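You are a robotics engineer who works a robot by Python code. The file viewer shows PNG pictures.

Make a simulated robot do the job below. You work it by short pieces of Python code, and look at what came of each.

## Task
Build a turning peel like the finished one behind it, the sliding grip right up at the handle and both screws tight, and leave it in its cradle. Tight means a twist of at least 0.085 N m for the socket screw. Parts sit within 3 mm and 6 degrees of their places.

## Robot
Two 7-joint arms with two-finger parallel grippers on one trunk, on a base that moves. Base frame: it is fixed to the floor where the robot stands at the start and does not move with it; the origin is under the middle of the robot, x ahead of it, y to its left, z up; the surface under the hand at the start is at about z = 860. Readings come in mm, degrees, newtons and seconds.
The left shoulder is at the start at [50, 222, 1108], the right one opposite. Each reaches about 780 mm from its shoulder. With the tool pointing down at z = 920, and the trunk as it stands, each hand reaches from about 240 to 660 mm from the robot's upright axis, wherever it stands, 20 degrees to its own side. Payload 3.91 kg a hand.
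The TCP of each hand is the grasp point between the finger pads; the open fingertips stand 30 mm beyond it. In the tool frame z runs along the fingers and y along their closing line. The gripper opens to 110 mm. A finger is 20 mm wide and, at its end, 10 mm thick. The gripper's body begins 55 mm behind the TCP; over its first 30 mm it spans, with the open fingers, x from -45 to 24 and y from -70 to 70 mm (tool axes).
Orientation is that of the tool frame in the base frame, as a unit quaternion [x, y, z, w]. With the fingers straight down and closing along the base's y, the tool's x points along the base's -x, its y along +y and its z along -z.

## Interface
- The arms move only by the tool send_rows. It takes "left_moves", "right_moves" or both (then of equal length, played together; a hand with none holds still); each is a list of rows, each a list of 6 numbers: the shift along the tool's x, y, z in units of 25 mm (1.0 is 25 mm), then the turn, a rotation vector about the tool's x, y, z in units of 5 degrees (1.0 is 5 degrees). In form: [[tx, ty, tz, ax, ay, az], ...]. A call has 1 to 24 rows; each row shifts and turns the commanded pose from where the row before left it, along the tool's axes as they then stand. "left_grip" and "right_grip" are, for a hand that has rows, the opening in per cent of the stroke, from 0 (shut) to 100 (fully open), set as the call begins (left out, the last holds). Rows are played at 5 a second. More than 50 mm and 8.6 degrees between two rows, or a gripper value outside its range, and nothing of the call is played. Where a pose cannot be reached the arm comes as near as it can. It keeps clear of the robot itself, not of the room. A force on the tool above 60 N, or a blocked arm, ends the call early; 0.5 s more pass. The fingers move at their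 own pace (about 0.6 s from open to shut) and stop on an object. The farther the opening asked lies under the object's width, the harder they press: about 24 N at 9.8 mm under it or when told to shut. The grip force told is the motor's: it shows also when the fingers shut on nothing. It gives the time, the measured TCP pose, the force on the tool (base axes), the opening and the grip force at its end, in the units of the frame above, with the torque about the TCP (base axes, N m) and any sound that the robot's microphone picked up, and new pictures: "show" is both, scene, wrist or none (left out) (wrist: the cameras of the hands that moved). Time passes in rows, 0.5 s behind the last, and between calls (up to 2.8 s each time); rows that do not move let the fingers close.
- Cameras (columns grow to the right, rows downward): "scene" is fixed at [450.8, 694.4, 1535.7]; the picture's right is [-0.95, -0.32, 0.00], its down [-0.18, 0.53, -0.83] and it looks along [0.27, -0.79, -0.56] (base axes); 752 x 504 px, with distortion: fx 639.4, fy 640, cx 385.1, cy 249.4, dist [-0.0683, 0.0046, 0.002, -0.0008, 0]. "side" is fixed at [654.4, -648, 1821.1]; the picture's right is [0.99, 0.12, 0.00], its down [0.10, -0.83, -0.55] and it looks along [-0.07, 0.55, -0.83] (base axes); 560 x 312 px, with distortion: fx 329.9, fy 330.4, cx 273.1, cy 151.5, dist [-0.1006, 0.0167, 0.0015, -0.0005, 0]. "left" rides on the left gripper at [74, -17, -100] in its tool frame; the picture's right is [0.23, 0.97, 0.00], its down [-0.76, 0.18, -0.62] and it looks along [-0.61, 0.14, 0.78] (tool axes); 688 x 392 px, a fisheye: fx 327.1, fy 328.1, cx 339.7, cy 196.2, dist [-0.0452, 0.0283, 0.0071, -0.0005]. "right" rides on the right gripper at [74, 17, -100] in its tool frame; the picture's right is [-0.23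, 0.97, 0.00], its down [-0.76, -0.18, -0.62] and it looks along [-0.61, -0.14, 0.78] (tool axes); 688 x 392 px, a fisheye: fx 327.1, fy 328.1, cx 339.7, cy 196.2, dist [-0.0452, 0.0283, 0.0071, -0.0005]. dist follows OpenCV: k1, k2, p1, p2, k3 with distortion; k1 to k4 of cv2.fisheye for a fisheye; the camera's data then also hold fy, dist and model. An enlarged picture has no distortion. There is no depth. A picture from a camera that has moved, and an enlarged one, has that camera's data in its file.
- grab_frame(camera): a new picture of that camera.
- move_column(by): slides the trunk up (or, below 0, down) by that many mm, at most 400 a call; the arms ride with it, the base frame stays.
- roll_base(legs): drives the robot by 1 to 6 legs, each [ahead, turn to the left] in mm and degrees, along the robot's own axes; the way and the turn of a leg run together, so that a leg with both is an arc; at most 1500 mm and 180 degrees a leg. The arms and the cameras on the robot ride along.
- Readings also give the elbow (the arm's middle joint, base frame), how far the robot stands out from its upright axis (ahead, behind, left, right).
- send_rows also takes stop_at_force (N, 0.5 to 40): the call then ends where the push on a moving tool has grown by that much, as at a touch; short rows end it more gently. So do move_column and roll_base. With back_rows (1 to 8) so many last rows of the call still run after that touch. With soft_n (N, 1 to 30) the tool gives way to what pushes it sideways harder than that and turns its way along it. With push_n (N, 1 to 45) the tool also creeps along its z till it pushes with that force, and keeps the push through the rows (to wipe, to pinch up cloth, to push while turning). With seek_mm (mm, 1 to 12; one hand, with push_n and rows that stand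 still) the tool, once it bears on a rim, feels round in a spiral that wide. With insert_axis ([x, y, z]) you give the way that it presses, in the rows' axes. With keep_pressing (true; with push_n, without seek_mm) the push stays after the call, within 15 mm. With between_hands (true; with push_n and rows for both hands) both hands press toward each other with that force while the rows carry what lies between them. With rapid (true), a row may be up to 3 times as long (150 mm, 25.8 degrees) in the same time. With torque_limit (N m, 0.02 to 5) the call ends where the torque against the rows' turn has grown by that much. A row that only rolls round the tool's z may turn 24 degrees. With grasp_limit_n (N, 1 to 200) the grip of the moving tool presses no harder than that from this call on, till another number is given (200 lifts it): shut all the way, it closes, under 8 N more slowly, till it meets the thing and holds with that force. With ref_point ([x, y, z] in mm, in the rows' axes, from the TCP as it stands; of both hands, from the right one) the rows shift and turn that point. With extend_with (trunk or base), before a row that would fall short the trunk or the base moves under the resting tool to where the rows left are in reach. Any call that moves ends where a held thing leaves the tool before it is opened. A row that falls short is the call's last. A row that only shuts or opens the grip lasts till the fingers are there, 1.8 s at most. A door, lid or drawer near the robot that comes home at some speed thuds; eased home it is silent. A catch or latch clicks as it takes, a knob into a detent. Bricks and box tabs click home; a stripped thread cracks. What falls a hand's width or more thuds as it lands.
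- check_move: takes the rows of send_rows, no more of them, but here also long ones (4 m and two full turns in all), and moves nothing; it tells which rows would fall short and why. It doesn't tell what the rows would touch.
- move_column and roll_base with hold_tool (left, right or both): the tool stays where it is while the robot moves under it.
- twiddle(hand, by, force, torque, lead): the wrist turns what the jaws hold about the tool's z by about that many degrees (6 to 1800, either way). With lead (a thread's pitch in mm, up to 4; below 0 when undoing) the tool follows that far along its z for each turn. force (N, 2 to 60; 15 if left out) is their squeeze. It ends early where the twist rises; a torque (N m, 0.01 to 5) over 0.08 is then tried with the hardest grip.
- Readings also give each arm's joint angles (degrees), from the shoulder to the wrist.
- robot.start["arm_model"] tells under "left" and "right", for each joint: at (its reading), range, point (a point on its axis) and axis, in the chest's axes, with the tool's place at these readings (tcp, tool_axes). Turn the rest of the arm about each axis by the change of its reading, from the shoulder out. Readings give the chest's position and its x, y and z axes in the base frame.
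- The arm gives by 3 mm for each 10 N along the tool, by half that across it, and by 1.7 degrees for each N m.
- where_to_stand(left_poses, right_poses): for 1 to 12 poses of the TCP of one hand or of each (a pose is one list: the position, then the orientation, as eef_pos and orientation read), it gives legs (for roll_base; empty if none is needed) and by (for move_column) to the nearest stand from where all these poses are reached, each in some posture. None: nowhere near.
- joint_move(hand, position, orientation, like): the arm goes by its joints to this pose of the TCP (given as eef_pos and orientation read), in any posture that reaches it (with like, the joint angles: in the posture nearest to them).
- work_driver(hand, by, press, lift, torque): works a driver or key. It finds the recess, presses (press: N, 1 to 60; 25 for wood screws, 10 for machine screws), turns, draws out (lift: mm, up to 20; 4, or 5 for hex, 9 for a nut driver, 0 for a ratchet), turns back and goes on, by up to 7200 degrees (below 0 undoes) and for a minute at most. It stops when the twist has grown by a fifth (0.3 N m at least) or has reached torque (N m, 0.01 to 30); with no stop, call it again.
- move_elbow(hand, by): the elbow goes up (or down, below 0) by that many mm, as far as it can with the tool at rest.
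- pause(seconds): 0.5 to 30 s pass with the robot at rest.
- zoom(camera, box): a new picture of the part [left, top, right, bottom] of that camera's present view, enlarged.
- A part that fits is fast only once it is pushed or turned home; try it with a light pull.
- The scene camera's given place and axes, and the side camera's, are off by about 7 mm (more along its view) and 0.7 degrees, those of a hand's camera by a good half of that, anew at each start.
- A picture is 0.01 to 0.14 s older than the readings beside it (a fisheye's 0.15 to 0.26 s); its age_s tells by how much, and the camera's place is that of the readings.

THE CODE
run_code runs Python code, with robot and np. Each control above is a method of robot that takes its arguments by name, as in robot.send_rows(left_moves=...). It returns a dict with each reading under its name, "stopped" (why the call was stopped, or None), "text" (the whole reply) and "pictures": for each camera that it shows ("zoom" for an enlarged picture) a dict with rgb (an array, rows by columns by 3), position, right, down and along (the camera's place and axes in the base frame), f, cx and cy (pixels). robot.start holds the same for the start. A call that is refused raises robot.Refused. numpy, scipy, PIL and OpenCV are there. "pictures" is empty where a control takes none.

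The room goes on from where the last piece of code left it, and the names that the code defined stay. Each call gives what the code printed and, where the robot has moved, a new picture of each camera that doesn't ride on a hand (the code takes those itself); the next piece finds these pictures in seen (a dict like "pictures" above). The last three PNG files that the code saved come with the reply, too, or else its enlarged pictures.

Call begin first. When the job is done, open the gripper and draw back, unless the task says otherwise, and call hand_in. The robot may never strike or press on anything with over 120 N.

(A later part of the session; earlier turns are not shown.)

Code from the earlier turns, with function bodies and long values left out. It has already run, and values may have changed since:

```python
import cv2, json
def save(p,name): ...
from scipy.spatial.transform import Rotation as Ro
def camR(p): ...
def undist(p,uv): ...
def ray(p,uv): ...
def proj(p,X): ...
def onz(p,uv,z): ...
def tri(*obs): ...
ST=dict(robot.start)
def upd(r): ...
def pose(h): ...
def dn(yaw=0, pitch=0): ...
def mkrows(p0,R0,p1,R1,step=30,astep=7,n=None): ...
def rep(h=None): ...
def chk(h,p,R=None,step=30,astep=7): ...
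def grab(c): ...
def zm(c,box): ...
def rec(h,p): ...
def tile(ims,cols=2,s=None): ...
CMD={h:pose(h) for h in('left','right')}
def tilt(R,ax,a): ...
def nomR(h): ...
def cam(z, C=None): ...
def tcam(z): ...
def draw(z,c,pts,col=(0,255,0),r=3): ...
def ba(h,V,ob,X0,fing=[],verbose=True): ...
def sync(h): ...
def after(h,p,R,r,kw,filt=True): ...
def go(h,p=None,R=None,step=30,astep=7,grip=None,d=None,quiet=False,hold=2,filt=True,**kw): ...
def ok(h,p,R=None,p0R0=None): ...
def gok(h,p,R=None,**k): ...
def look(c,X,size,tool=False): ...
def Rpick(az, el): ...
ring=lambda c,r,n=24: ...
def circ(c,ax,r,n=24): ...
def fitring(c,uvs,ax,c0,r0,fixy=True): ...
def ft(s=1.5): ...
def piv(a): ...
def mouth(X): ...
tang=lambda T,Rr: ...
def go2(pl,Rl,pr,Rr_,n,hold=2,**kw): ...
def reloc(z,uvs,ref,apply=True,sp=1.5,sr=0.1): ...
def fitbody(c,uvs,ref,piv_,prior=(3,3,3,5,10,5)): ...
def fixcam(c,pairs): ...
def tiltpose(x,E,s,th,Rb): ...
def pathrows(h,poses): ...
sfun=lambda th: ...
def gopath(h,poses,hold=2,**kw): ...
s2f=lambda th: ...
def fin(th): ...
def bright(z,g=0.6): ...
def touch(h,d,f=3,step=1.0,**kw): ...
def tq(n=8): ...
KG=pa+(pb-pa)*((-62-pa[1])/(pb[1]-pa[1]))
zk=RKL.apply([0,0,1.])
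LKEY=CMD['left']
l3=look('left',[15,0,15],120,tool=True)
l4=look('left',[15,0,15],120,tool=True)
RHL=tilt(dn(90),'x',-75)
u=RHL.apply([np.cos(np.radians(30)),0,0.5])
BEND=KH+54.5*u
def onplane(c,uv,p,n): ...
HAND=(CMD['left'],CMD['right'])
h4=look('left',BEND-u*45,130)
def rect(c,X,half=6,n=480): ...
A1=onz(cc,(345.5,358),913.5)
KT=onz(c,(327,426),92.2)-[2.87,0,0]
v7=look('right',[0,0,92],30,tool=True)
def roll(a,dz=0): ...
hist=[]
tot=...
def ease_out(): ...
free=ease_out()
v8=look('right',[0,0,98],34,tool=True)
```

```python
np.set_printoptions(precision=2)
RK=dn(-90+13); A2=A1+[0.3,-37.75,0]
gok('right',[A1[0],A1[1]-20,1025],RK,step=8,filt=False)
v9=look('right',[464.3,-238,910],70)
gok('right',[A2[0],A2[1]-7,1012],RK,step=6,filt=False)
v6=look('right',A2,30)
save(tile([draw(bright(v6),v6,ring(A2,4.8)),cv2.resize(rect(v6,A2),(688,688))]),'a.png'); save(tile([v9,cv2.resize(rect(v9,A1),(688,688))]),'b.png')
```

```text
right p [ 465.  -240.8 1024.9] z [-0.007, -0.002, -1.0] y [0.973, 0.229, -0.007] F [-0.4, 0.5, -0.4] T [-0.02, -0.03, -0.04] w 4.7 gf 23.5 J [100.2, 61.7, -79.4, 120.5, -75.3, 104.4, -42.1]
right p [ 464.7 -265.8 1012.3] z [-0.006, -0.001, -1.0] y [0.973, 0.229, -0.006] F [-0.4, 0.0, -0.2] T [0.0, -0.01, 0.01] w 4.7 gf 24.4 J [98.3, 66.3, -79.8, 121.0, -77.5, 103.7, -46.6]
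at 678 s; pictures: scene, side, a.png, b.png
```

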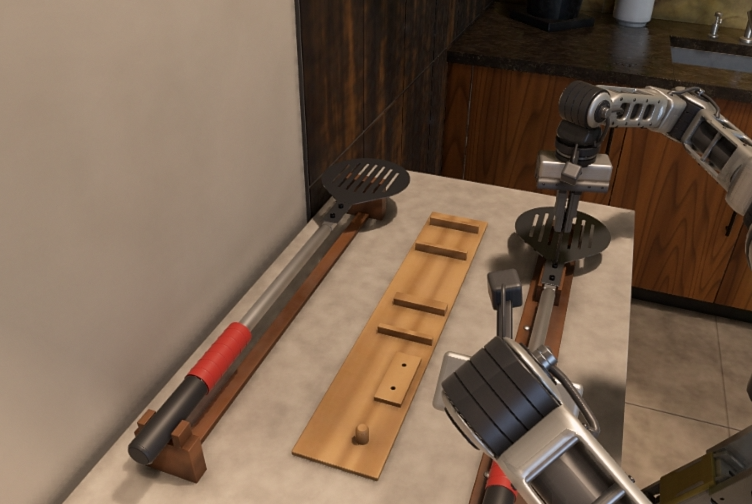

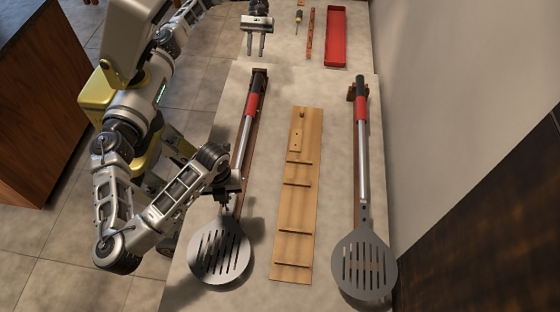

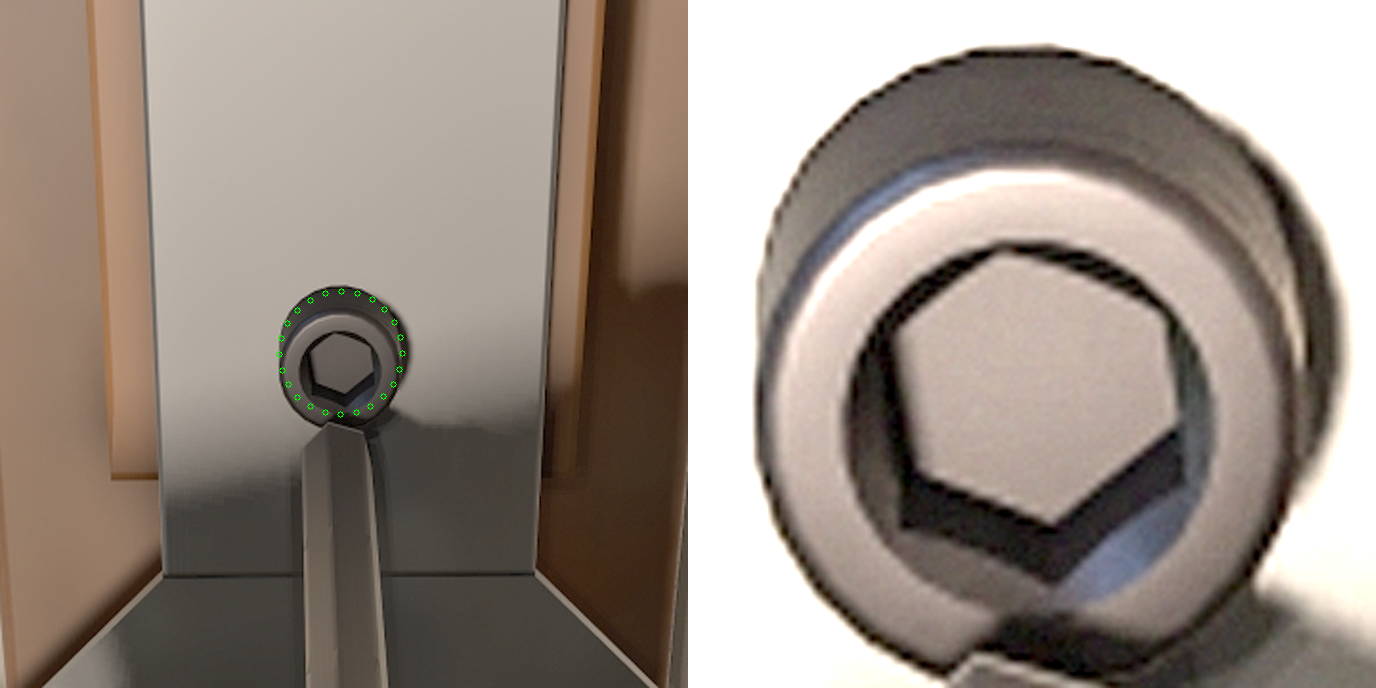

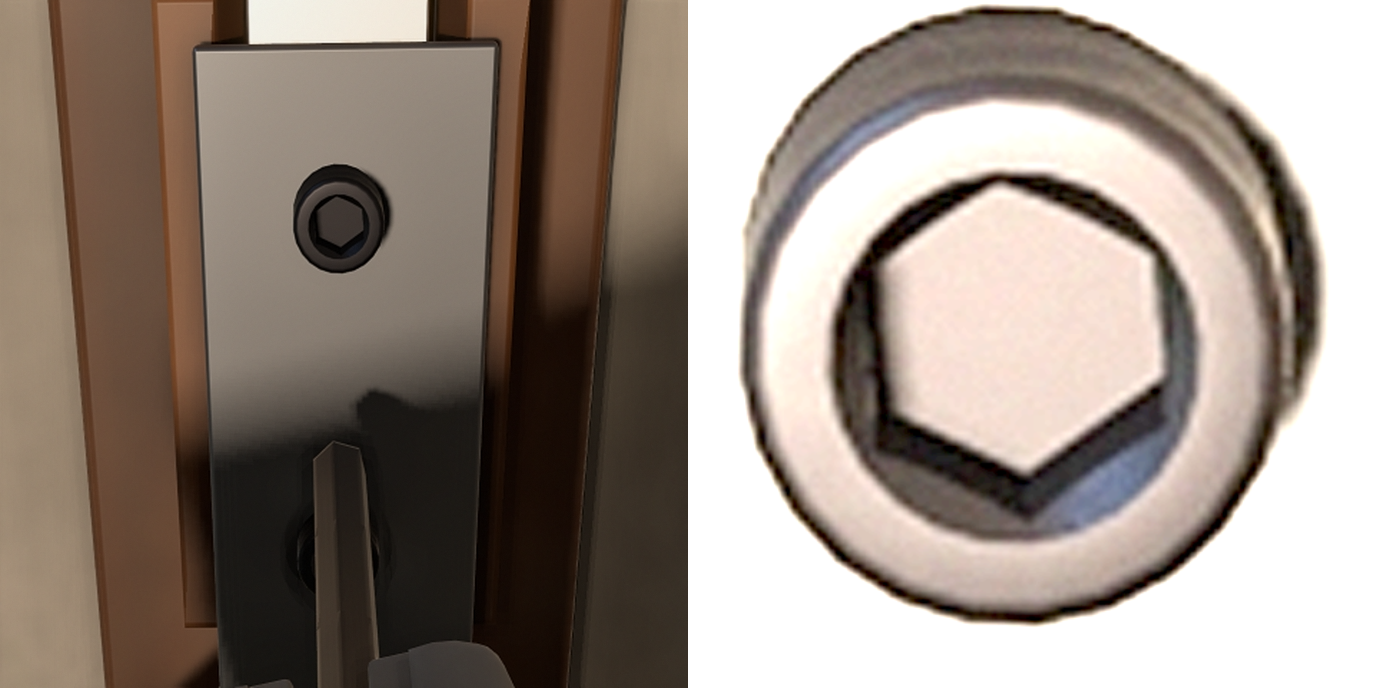

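```python
A2=onz(v6,(340,371),913.5); KT=onz(tcam(v6),(330,423),92.2)-[2.87,0,0]; print(A2,KT)
RK=dn(-90+9.5)
go('right',A2+[0,0,2.0]-RK.apply(KT),RK,step=2,filt=False)
v7=look('right',[0,0,93],30,tool=True)
save(draw(bright(v7),v7,ring(A2,4.8)),'a.png'); save(bright(zm('scene',[542,252,566,276])),'b.png')
```

```text
[ 464.26 -260.39  913.5 ] [ 1.04 -0.02 92.2 ]
right p [ 465.  -260.2 1007.7] z [-0.006, -0.0, -1.0] y [0.985, 0.173, -0.006] F [-0.9, -0.6, 0.4] T [0.04, 0.01, -0.01] w 4.7 gf 24.1 J [97.8, 65.7, -80.1, 121.3, -78.0, 102.9, -42.8]
at 680 s; pictures: scene, side, a.png, b.png
```

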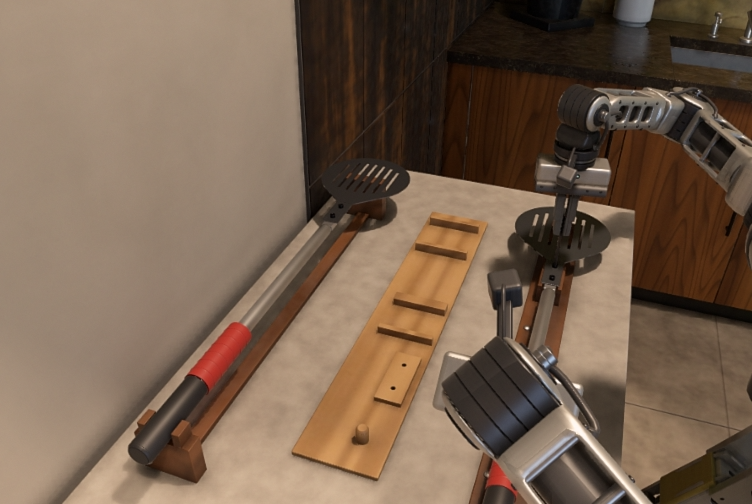

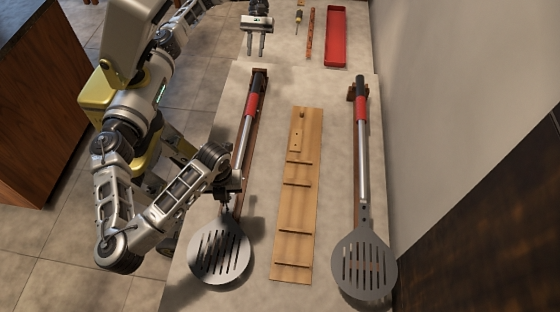

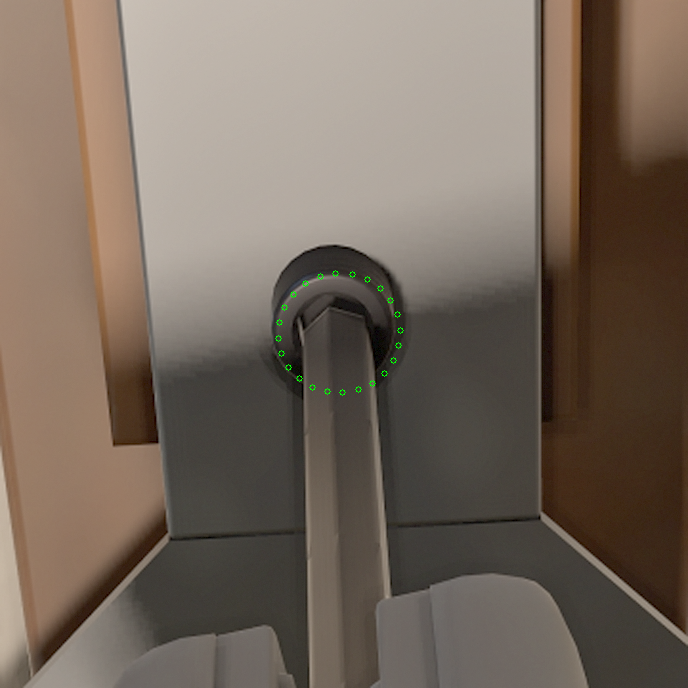

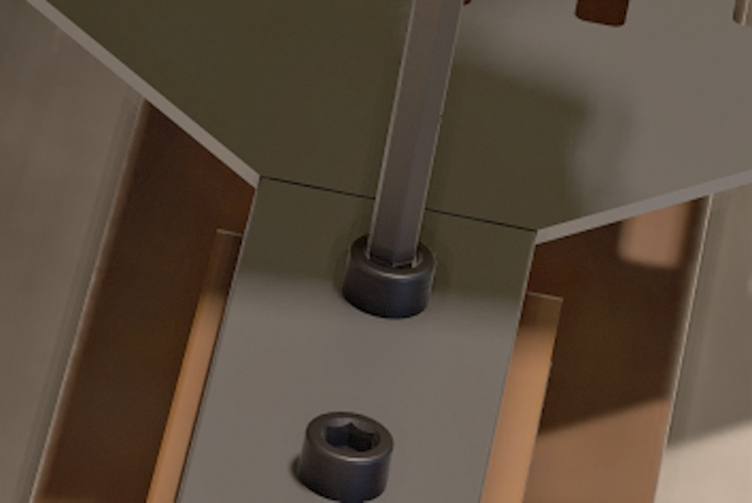

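```python
np.set_printoptions(precision=3)
go('right',d=RK.apply([0.2,-0.3,0]),filt=False,quiet=True)
touch('right',[0,0,-8],f=4,step=0.6); print(CMD['right'][0])
if CMD['right'][0][2]<1005.2:
    go('right',d=[0,0,-1.2],filt=False,quiet=True)
    tot=0;hist=[]
    for k in range(9):
        r=roll(3); tot+=3; t0=r['right_ft_torque'][2]; hist.append(t0); t=tq(5); print(tot,t0,t,ST['right_grip_width'],[l for l in r['text'].split('\n') if 'sound' in l])
        if (len(hist)>=2 and np.mean(hist[-2:])>0.17) or t0>0.25: break
v8=look('right',[0,0,92],30,tool=True)
save(bright(v8),'a.png'); save(bright(zm('scene',[542,252,566,276])),'b.png')
```

```text
touch went 3.0 of 8.0 stopped 
right p [ 465.6 -260.7 1004.7] z [-0.007, 0.001, -1.0] y [0.985, 0.173, -0.007] F [0.2, 0.8, 1.3] T [0.05, 0.02, -0.01] w 4.7 gf 24.2 J [97.3, 65.9, -80.2, 121.6, -78.3, 102.5, -42.8]
STOPPED stopped in row 10 (right hand): the force on the tool changed by as much as was asked; the commanded pose now lies on the row's line, as far along as the tool got
[ 464.125 -261.257 1004.7  ]
3 0.05 (array([ 0.14 ,  0.032, -0.01 ]), array([-0.6,  1.6,  2.5])) 4.7 []
6 0.01 (array([ 0.118, -0.048,  0.008]), array([0.4, 1. , 2.9])) 4.7 []
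9 0.1 (array([-0.01 , -0.034,  0.098]), array([-0.4,  0.5,  3. ])) 4.7 []
12 0.17 (array([-0.012, -0.028,  0.138]), array([-0. ,  1.2,  2.8])) 4.6 []
15 0.23 (array([-0.016,  0.   ,  0.122]), array([0.5, 0.7, 3. ])) 4.6 []
at 694 s; pictures: scene, side, a.png, b.png
```

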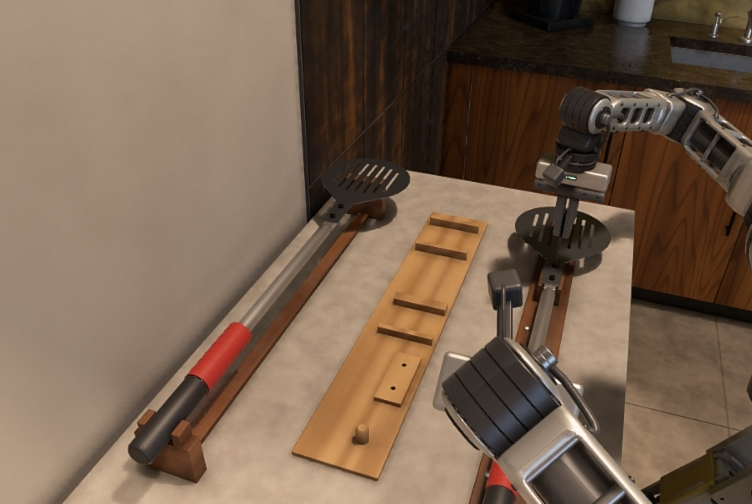

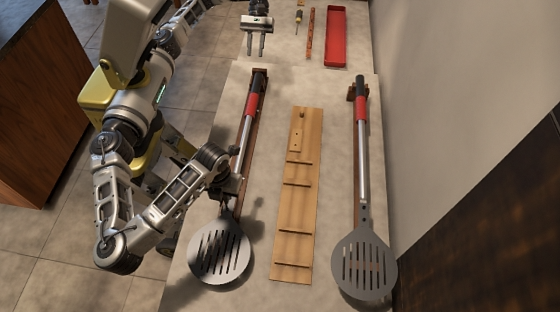

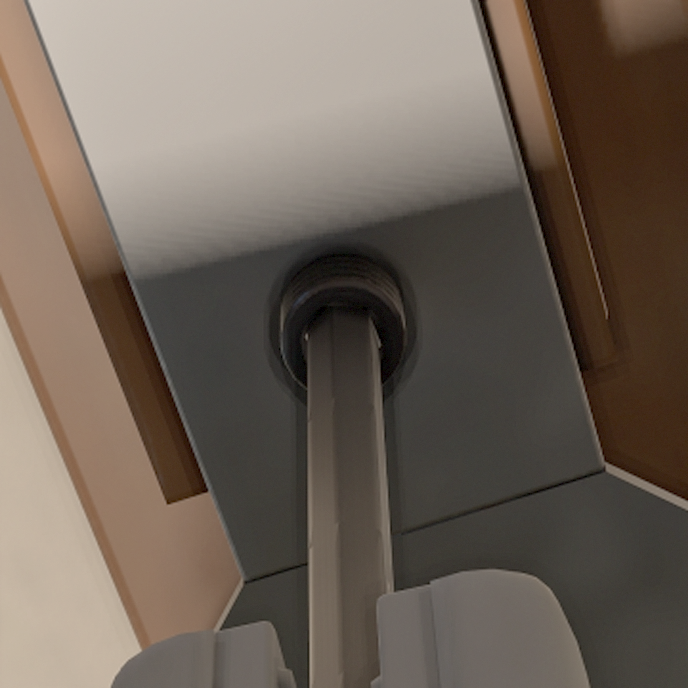

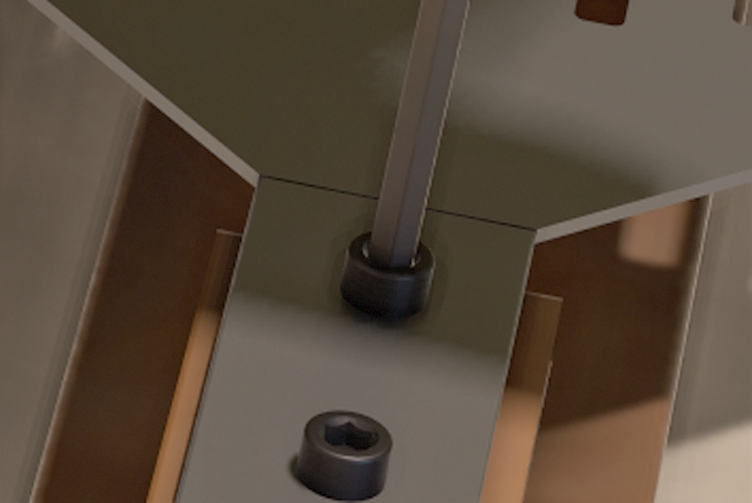

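```python
free=ease_out()
np.set_printoptions(precision=2)
if free:
    go('right',d=[0,0,10],step=3,filt=False,hold=3); print(ST['right_mean force'])
    assert ST['right_mean force'][2]>-1.3
    gok('right',[475,-220,1090],dn(-90))
    gok('right',HAND[1][0]+u*50,tilt(dn(-45),'x',35))
    gok('right',HAND[1][0],HAND[1][1],step=15)
    gok('left',HAND[0][0]-RHL.apply([0,0,110]),RHL)
    gok('left',HAND[0][0]-RHL.apply([0,0,45]),RHL,step=15)
    h4b=look('left',BEND-u*45,130); h5b=look('right',[0,0,65],100,tool=True)
    save(tile([h4,h4b]),'a.png'); save(h5b,'b.png')
```

```text
-3 0.0 (array([ 0.037, -0.033,  0.043]), array([0.7, 0.1, 3.1]))
-2 -0.01 (array([ 0.017, -0.033,  0.013]), array([-0. , -0.4,  2.5]))
-2 0.0 (array([0.003, 0.003, 0.003]), array([-0.2, -0. ,  3.8]))
up [0.32, 0.12, 0.33] [0.0, -0.02, 0.0]
up [0.86, 0.0, -0.4] [0.04, -0.07, 0.0]
up [0.11, 0.09, -0.16] [0.02, 0.0, 0.0]
up [0.11, 0.02, -0.15] [0.0, -0.04, 0.0]
right p [ 464.5 -260.8 1019.1] z [0.001, -0.004, -1.0] y [0.999, 0.034, 0.001] F [0.1, 0.7, -0.1] T [0.02, 0.01, 0.0] w 4.6 gf 23.9 J [98.3, 65.4, -78.3, 121.0, -76.9, 104.6, -34.3]
[-0.05, 0.16, 0.01]
right p [ 475.4 -220.  1090.4] z [0.001, -0.001, -1.0] y [1.0, 0.006, 0.001] F [-0.9, 0.5, -0.4] T [0.01, -0.04, -0.01] w 4.6 gf 24.2 J [113.2, 54.3, -83.3, 112.4, -67.0, 107.9, -27.8]
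right p [ 500.5  -78.9 1124.3] z [0.002, 0.574, -0.819] y [0.705, 0.58, 0.409] F [0.0, 0.4, 0.4] T [-0.01, 0.04, -0.01] w 4.6 gf 24.2 J [100.5, 45.1, -69.8, 107.0, -60.4, 81.2, -66.7]
right p [ 500.7  -44.1 1088.5] z [-0.006, 0.707, -0.707] y [-0.004, 0.707, 0.707] F [0.1, -0.6, 0.2] T [0.02, 0.01, 0.01] w 4.6 gf 24.0 J [86.8, 43.9, -63.5, 111.5, -66.7, 71.3, -111.1]
left p [ 501.8  127.9 1085.1] z [0.003, -0.966, -0.258] y [-1.0, -0.001, -0.006] F [0.3, -1.1, 0.6] T [0.01, -0.01, 0.02] w 28.6 gf 0.0 J [83.6, 69.8, -77.9, 113.8, -25.1, 50.4, -68.4]
left p [ 500.5   64.9 1066.6] z [0.002, -0.966, -0.259] y [-1.0, -0.0, -0.005] F [0.0, 0.3, 0.2] T [-0.03, -0.01, -0.01] w 28.6 gf 0.0 J [86.7, 61.2, -84.5, 116.7, -29.2, 38.7, -65.1]
at 711 s; pictures: scene, side, a.png, b.png
```

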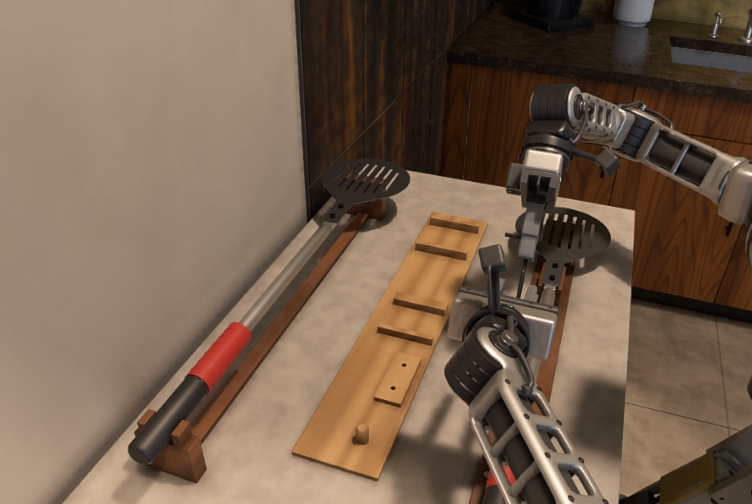

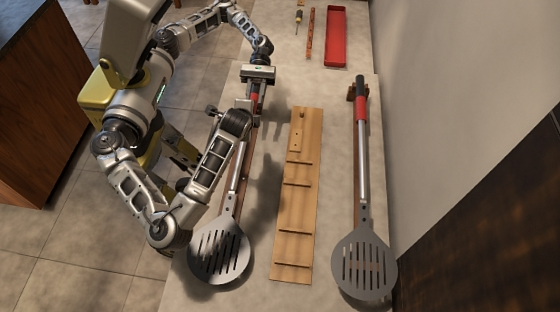

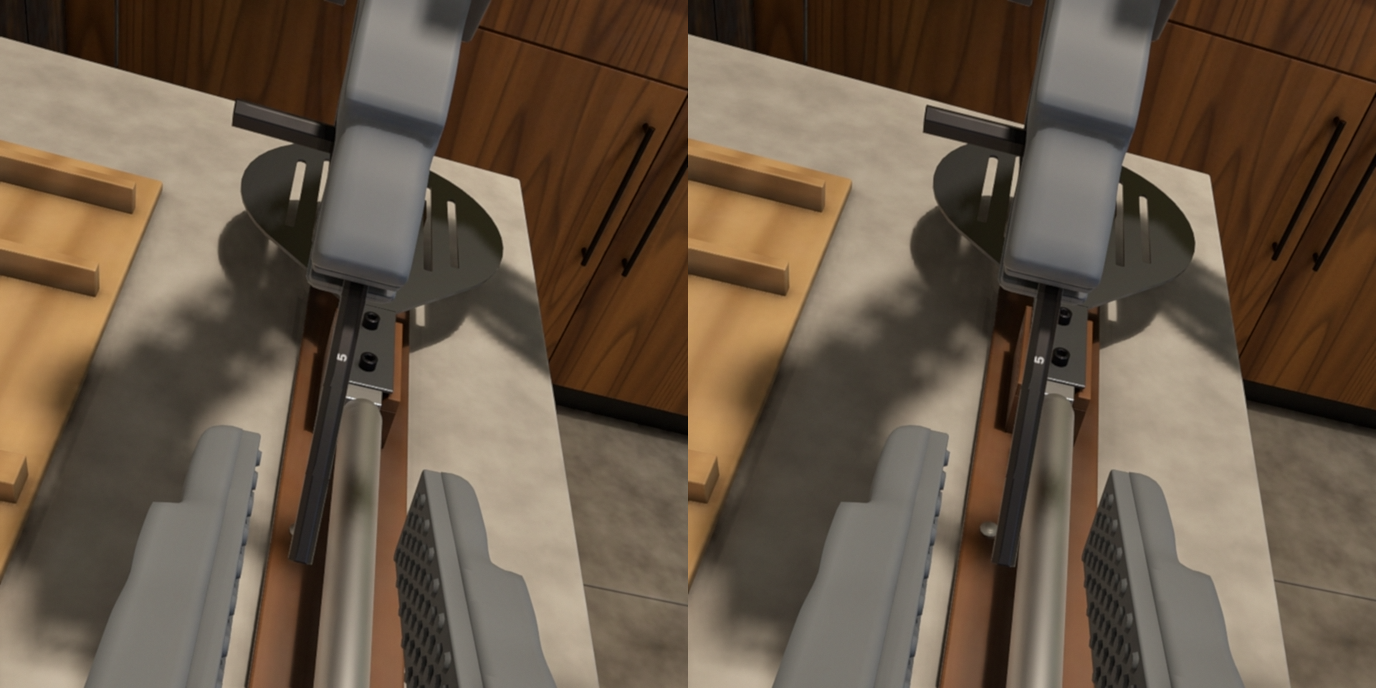

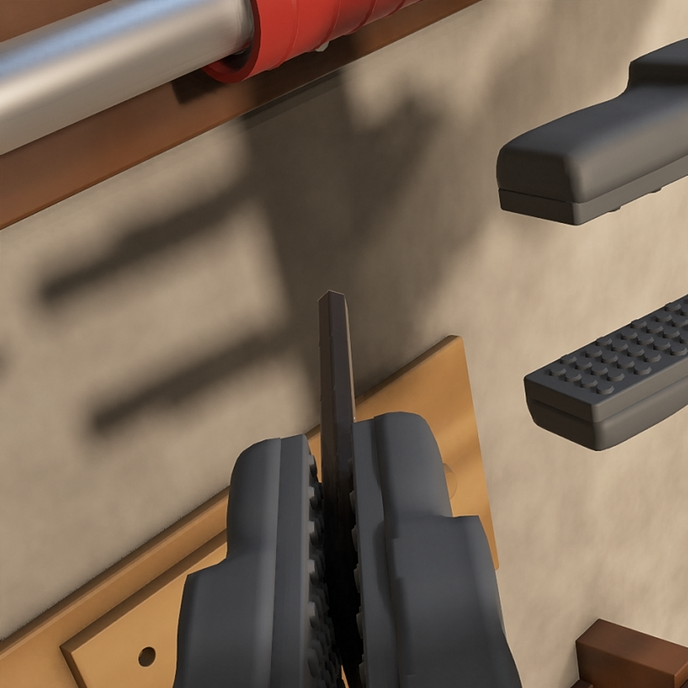

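```python
go('left',HAND[0][0]+[-2.5,0,0],RHL,step=6,stop_at_force=3,filt=False)
go('left',grip=0,hold=5,filt=False); rep('right')
assert 3.5<ST['left_grip_width']<6
go('right',grip=26,hold=4,filt=False)
go('right',d=u*70,step=10,filt=False)
gok('right',[470,-300,1130],tilt(dn(-45),'x',20))
l5=look('left',[15,0,15],120,tool=True)
gok('left',[600,0,1020],tilt(dn(90),'x',-45))
gok('left',LKEY[0]+[0,0,40],LKEY[1])
gok('left',LKEY[0]+[0,0,8],LKEY[1],step=6)
l6=look('left',[15,0,15],120,tool=True)
save(tile([l3,l6]),'a.png'); save(tile([l4,l5]),'b.png')
```

```text
left p [ 498.3   21.2 1056.4] z [0.002, -0.966, -0.259] y [-1.0, -0.0, -0.005] F [0.0, 0.7, 0.2] T [0.0, -0.01, 0.01] w 28.6 gf 0.1 J [87.1, 54.3, -87.3, 117.4, -33.8, 31.1, -61.2]
left p [ 498.6   21.1 1056.3] z [0.001, -0.966, -0.259] y [-1.0, -0.001, 0.003] F [1.3, -0.2, 1.1] T [0.01, 0.18, 0.22] w 5.1 gf 23.7 J [87.0, 54.2, -87.3, 117.3, -33.7, 31.1, -61.0]
right p [ 500.3  -44.4 1088.5] z [-0.004, 0.706, -0.708] y [-0.0, 0.708, 0.706] F [-3.1, -1.0, -0.5] T [0.04, -0.05, -0.04] w 4.6 gf 24.8 J [88.2, 44.3, -64.9, 111.6, -65.9, 70.5, -111.1]
right p [ 500.3  -44.4 1088.5] z [-0.004, 0.706, -0.708] y [-0.0, 0.708, 0.706] F [-0.3, -0.7, -0.5] T [0.03, -0.03, -0.01] w 29.1 gf 0.0 J [88.2, 44.3, -64.9, 111.6, -65.9, 70.5, -111.1]
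right p [ 501.   -93.9 1138.7] z [-0.004, 0.706, -0.708] y [-0.0, 0.708, 0.706] F [-0.2, 0.9, 0.3] T [-0.05, 0.01, 0.0] w 29.1 gf 0.2 J [91.7, 49.2, -59.3, 107.6, -58.1, 79.3, -114.7]
right p [ 470.5 -300.1 1130.3] z [-0.0, 0.341, -0.94] y [0.704, 0.668, 0.242] F [-0.2, 0.1, -1.0] T [0.01, 0.0, 0.0] w 29.1 gf 0.1 J [101.6, 69.7, -63.7, 102.8, -59.2, 111.4, -88.7]
left p [ 600.7    0.3 1021.2] z [0.002, -0.706, -0.708] y [-1.0, 0.0, -0.003] F [0.6, 0.2, 0.0] T [0.02, -0.01, 0.0] w 5.0 gf 24.2 J [104.2, 30.8, -101.9, 87.2, -46.5, 51.5, -47.4]
left p [662.1 -51.8 947. ] z [-0.032, -0.5, -0.865] y [-0.997, 0.076, -0.007] F [0.1, -0.7, -0.2] T [0.01, -0.01, -0.01] w 5.0 gf 23.9 J [97.7, 6.4, -105.8, 54.6, -50.7, 63.3, -55.5]
left p [663.5 -51.8 914.4] z [-0.032, -0.5, -0.865] y [-0.997, 0.076, -0.007] F [0.1, 0.6, 0.4] T [0.03, 0.01, -0.02] w 5.0 gf 24.2 J [94.3, 6.1, -106.4, 54.0, -52.0, 60.8, -56.9]
at 725 s; pictures: scene, side, a.png, b.png
```

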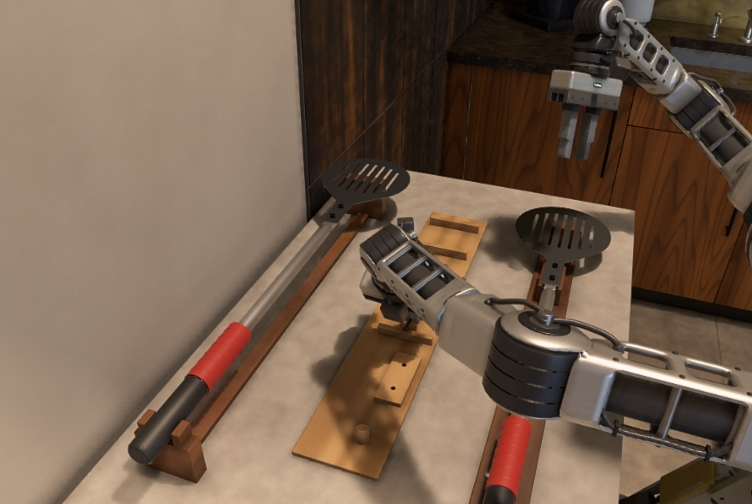

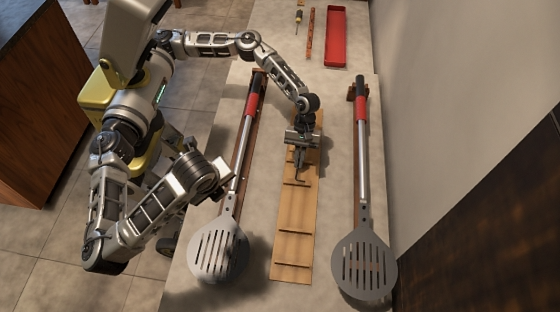

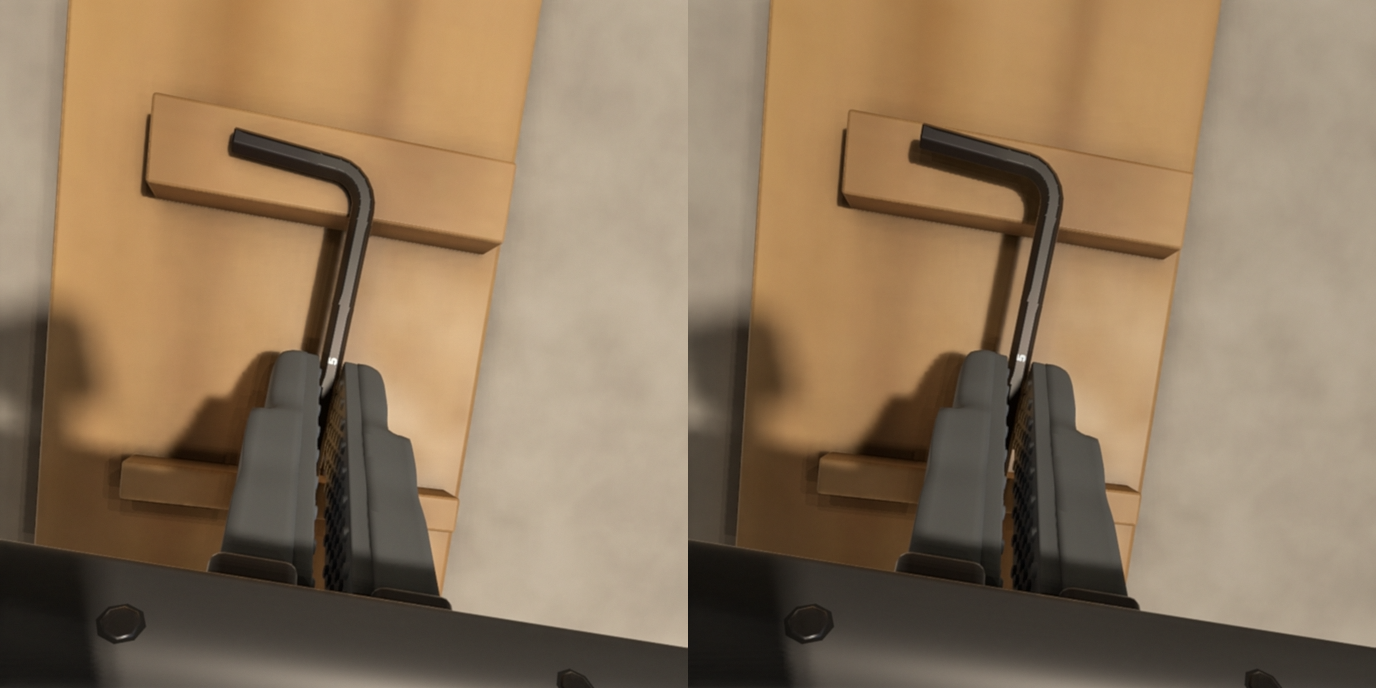

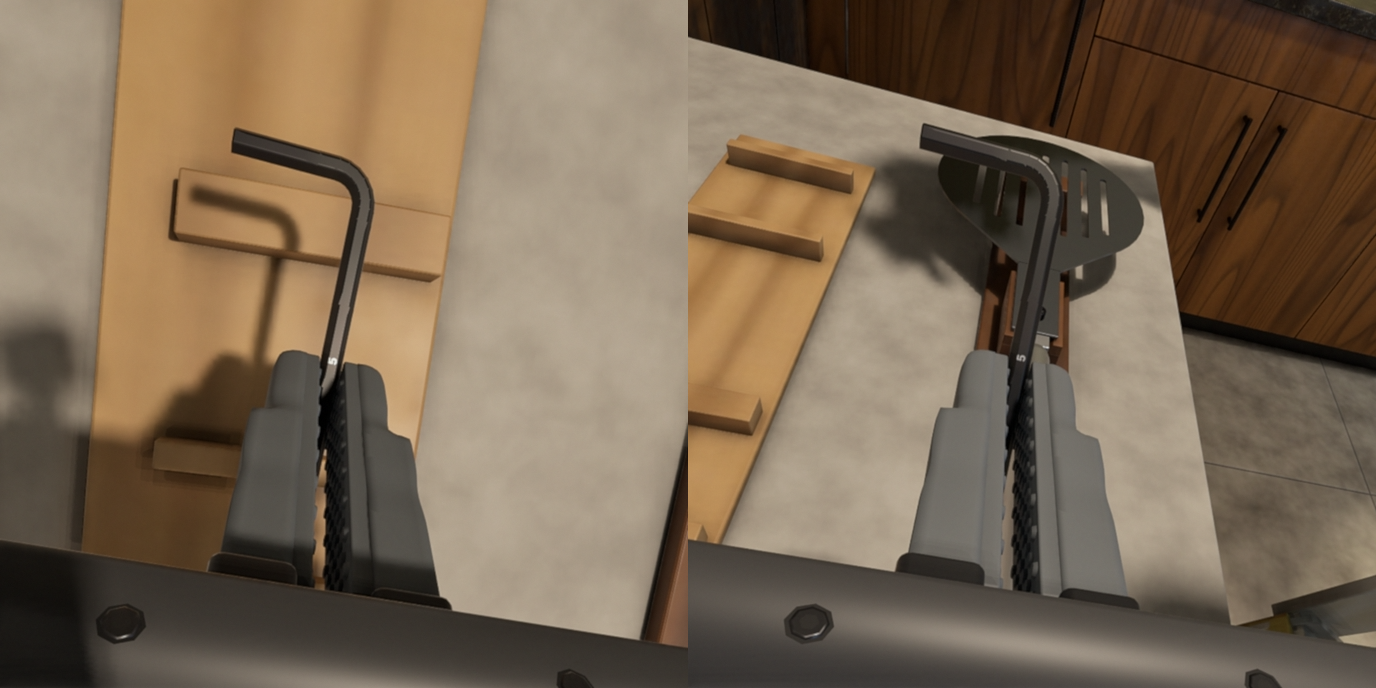

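```python
go('left',d=[0,1.0,0],filt=False,quiet=True)
touch('left',[0,0,-10],f=2.5,step=0.8)
go('left',grip=24,hold=4,filt=False)
go('left',d=-zk*60,step=8)
l7=look('left',KG+[5,-15,0],120)
gok('left',[520,200,1060],tilt(dn(90),'x',-15))
gok('left',[466,290,1000],dn(90))
e1=look('left',[464.3,222,912],60); e2=look('left',[464.3,320,905],110)
save(l7,'a.png'); save(tile([e1,e2]),'b.png')
```

```text
touch went 7.06 of 10.0 stopped 
left p [661.8 -49.5 907.3] z [-0.032, -0.5, -0.865] y [-0.997, 0.076, -0.007] F [0.3, -0.5, 1.1] T [0.03, -0.03, 0.03] w 5.0 gf 23.9 J [93.6, 6.4, -106.6, 54.3, -52.3, 60.1, -57.1]
STOPPED stopped in row 11 (left hand): the force on the tool changed by as much as was asked; the commanded pose now lies on the row's line, as far along as the tool got
left p [661.8 -49.5 907.3] z [-0.032, -0.5, -0.865] y [-0.997, 0.076, -0.007] F [-1.2, -0.3, -0.5] T [0.01, 0.01, 0.02] w 26.9 gf 0.1 J [93.6, 6.4, -106.6, 54.4, -52.3, 60.1, -57.1]
left p [664.2 -20.  958.7] z [-0.032, -0.5, -0.865] y [-0.997, 0.076, -0.007] F [0.1, 0.5, 0.1] T [0.0, -0.01, -0.03] w 26.9 gf 0.1 J [98.8, 11.6, -104.6, 58.3, -51.3, 65.0, -56.3]
left p [ 521.6  199.7 1060. ] z [0.002, -0.257, -0.966] y [-1.0, -0.003, -0.001] F [0.1, -0.4, 0.4] T [0.03, -0.01, 0.02] w 26.9 gf 0.1 J [126.9, 53.7, -111.2, 105.4, -57.4, 82.3, -41.9]
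left p [465.8 289.3 999.8] z [0.003, 0.003, -1.0] y [-1.0, -0.001, -0.003] F [0.1, -0.6, 0.4] T [0.0, 0.02, 0.0] w 26.9 gf 0.0 J [131.0, 68.6, -119.9, 121.0, -73.7, 90.5, -41.3]
at 736 s; pictures: scene, side, a.png, b.png
```

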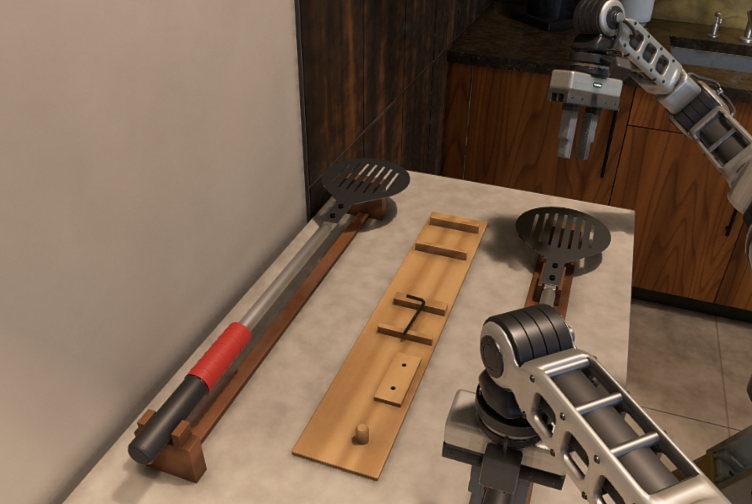

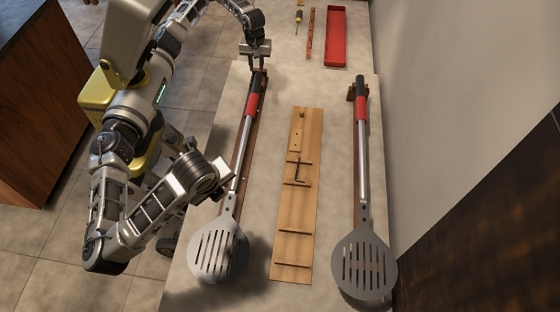

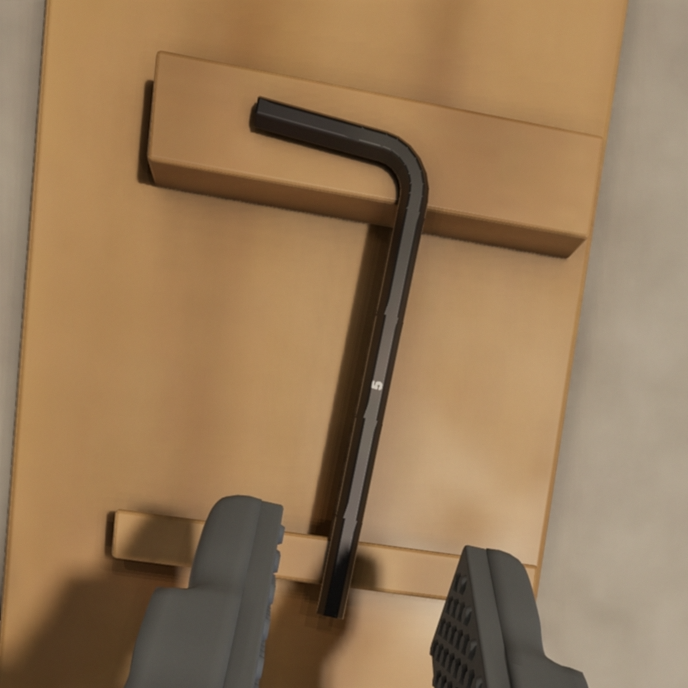

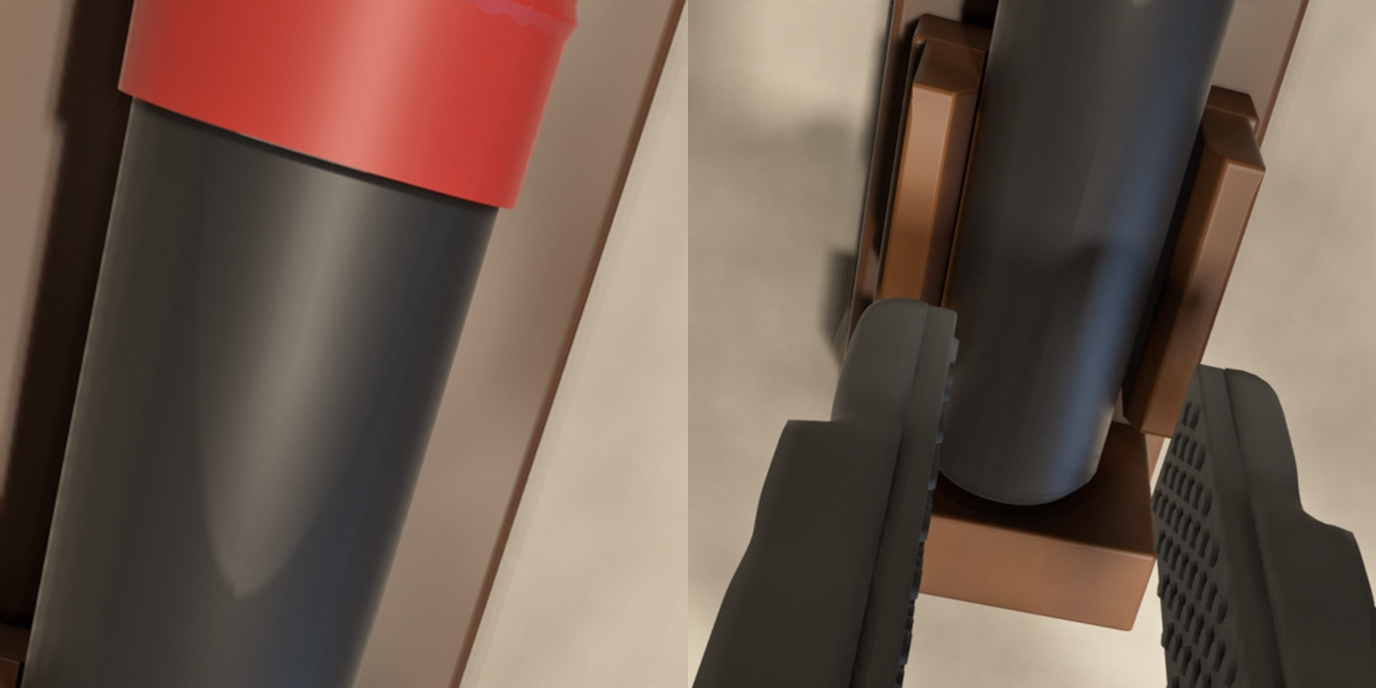

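```python
print('joint at',onz(e1,(315,156),918))
gok('left',[464.4,175,975],dn(90),grip=55)
e3=look('left',[464.3,165,900],140)
pa,pb=onz(e3,tuple(proj(e3,[464.3,165,900])[0]),900),None
go('left',[464.4,172,914.5],step=8,stop_at_force=4,filt=False)
go('left',grip=0,hold=6,filt=False,grasp_limit_n=16)
print(ft(1))
save(draw(e3,e3,[[464.3+s*18.1,y,900] for s in(-1,1) for y in range(110,230,10)]),'a.png')
touch('left',[0,7,0],f=7,step=0.5)
print(ft(1))
e4=look('left',[464.3,222,912],60)
save(e4,'b.png'); save(zm('scene',[538,256,570,290]),'c.png')
```

```text
joint at [466.37 223.27 918.  ]
left p [463.8 174.6 974.2] z [0.004, 0.004, -1.0] y [-1.0, -0.001, -0.004] F [-0.5, 0.6, -0.2] T [-0.01, 0.02, 0.04] w 60.6 gf 0.1 J [124.5, 47.4, -117.8, 123.5, -71.6, 77.2, -21.4]
left p [464.4 172.3 914.7] z [0.004, 0.004, -1.0] y [-1.0, -0.001, -0.004] F [-0.6, 0.3, -0.6] T [-0.01, -0.01, -0.01] w 60.6 gf 0.2 J [116.7, 46.0, -121.6, 124.4, -81.2, 70.5, -18.0]
left p [464.4 172.3 914.7] z [0.004, 0.004, -1.0] y [-1.0, -0.001, -0.004] F [0.2, 0.8, 0.3] T [-0.02, -0.01, 0.03] w 35.9 gf 13.6 J [116.7, 46.0, -121.6, 124.4, -81.2, 70.5, -18.0]
{'left': (array([ 0. , -0.2, -0.2]), array([ 0.  ,  0.  , -0.02])), 'right': (array([ 0.1, -0.2,  0. ]), array([ 0.  ,  0.01, -0.03]))}
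touch went 4.7 of 7.0 stopped 
left p [464.8 176.7 914.9] z [0.003, 0.003, -1.0] y [-1.0, 0.0, -0.003] F [1.0, -1.9, 0.3] T [0.01, -0.01, 0.01] w 35.9 gf 14.1 J [116.8, 47.1, -121.7, 124.6, -81.4, 70.8, -18.9]
STOPPED stopped in row 14 (left hand): the force on the tool changed by as much as was asked; the commanded pose now lies on the row's line, as far along as the tool got
{'left': (array([ 0.5, -0.4,  0.1]), array([0.02, 0.02, 0.  ])), 'right': (array([ 0.2, -0.1,  0.8]), array([0.02, 0.02, 0.03]))}
at 749 s; pictures: scene, side, a.png, b.png, c.png
```

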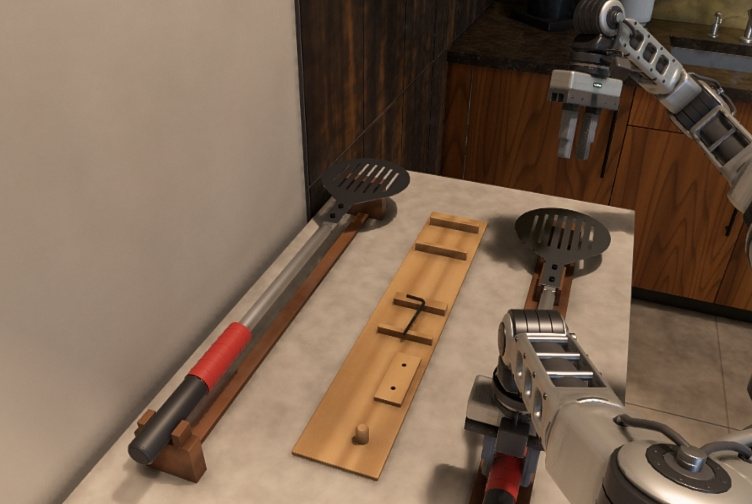

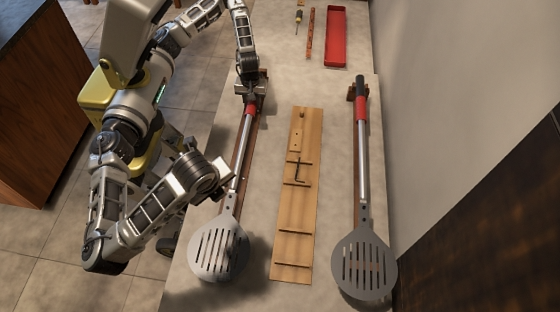

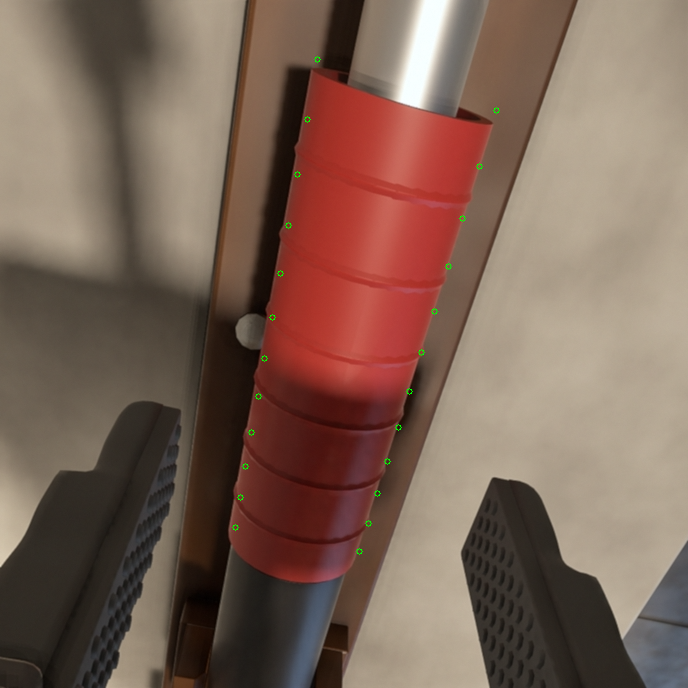

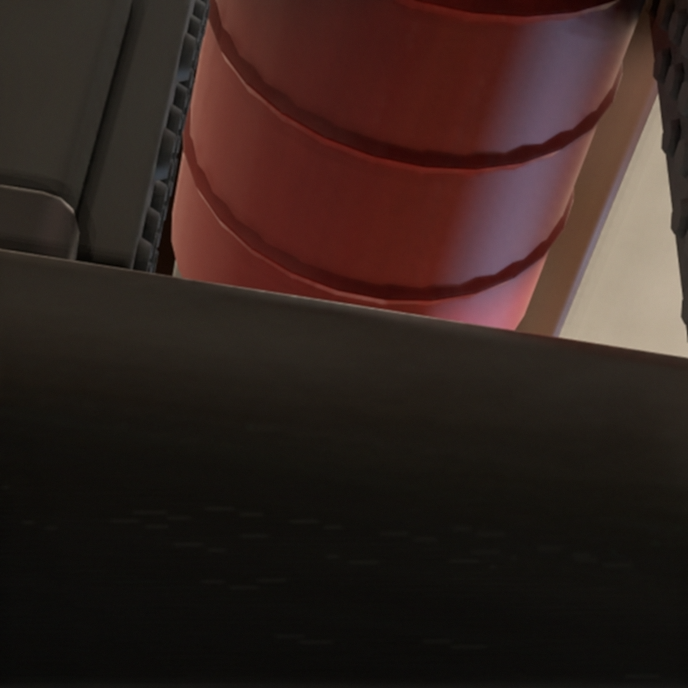

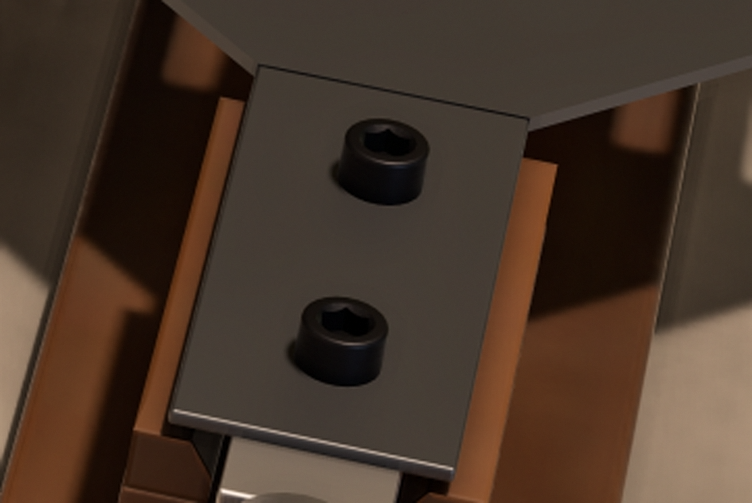

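```python
go('left',grip=55,hold=4,filt=False,grasp_limit_n=200)
go('left',d=[0,0,70],step=12)
gok('left',[466,295,1000],dn(90))
e1=look('left',[464.3,226,912],60)
gok('right',[466,-245,1010],dn(-90),grip=100)
f1=look('right',[464.3,-232,908],120)
gok('left',[400,300,1120],dn(90),grip=100)
gok('right',[400,-300,1110],dn(-90))
upd(robot.pause(seconds=3))
save(tile([e1,f1]),'a.png'); save(zm('side',[180,55,410,312]),'b.png')
```

```text
left p [464.8 176.7 914.9] z [0.003, 0.003, -1.0] y [-1.0, 0.0, -0.003] F [0.0, 0.0, -0.8] T [0.02, -0.01, 0.02] w 60.9 gf 0.1 J [116.8, 47.1, -121.7, 124.6, -81.4, 70.8, -18.9]
left p [464.3 178.5 983.6] z [0.003, 0.003, -1.0] y [-1.0, 0.0, -0.003] F [-0.2, -0.1, 0.5] T [0.02, 0.01, 0.01] w 60.9 gf 0.0 J [123.8, 48.6, -115.0, 122.9, -71.0, 79.8, -22.2]
left p [ 467.6  295.  1000.1] z [0.004, 0.001, -1.0] y [-1.0, 0.0, -0.004] F [0.7, 1.1, 0.9] T [0.03, -0.01, -0.02] w 60.9 gf 0.1 J [129.9, 69.6, -119.2, 120.6, -74.5, 90.8, -42.3]
right p [ 466.  -245.2 1011.6] z [0.004, -0.004, -1.0] y [1.0, 0.004, 0.004] F [0.0, -0.4, -0.1] T [-0.02, 0.0, 0.0] w 109.9 gf 0.1 J [94.2, 62.7, -75.8, 121.9, -79.0, 104.3, -29.4]
left p [ 399.7  299.9 1119.6] z [-0.001, -0.004, -1.0] y [-1.0, 0.0, 0.001] F [-0.3, -0.5, 0.2] T [-0.02, 0.0, 0.04] w 109.8 gf 0.1 J [146.3, 72.4, -108.9, 121.1, -56.7, 111.0, -37.7]
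right p [ 399.7 -300.7 1109.5] z [0.004, -0.004, -1.0] y [1.0, 0.006, 0.004] F [0.3, 0.2, 0.1] T [-0.02, -0.05, 0.0] w 109.9 gf 0.0 J [123.0, 74.0, -83.6, 122.8, -59.7, 115.8, -33.9]
at 762 s; pictures: scene, side, a.png, b.png
```

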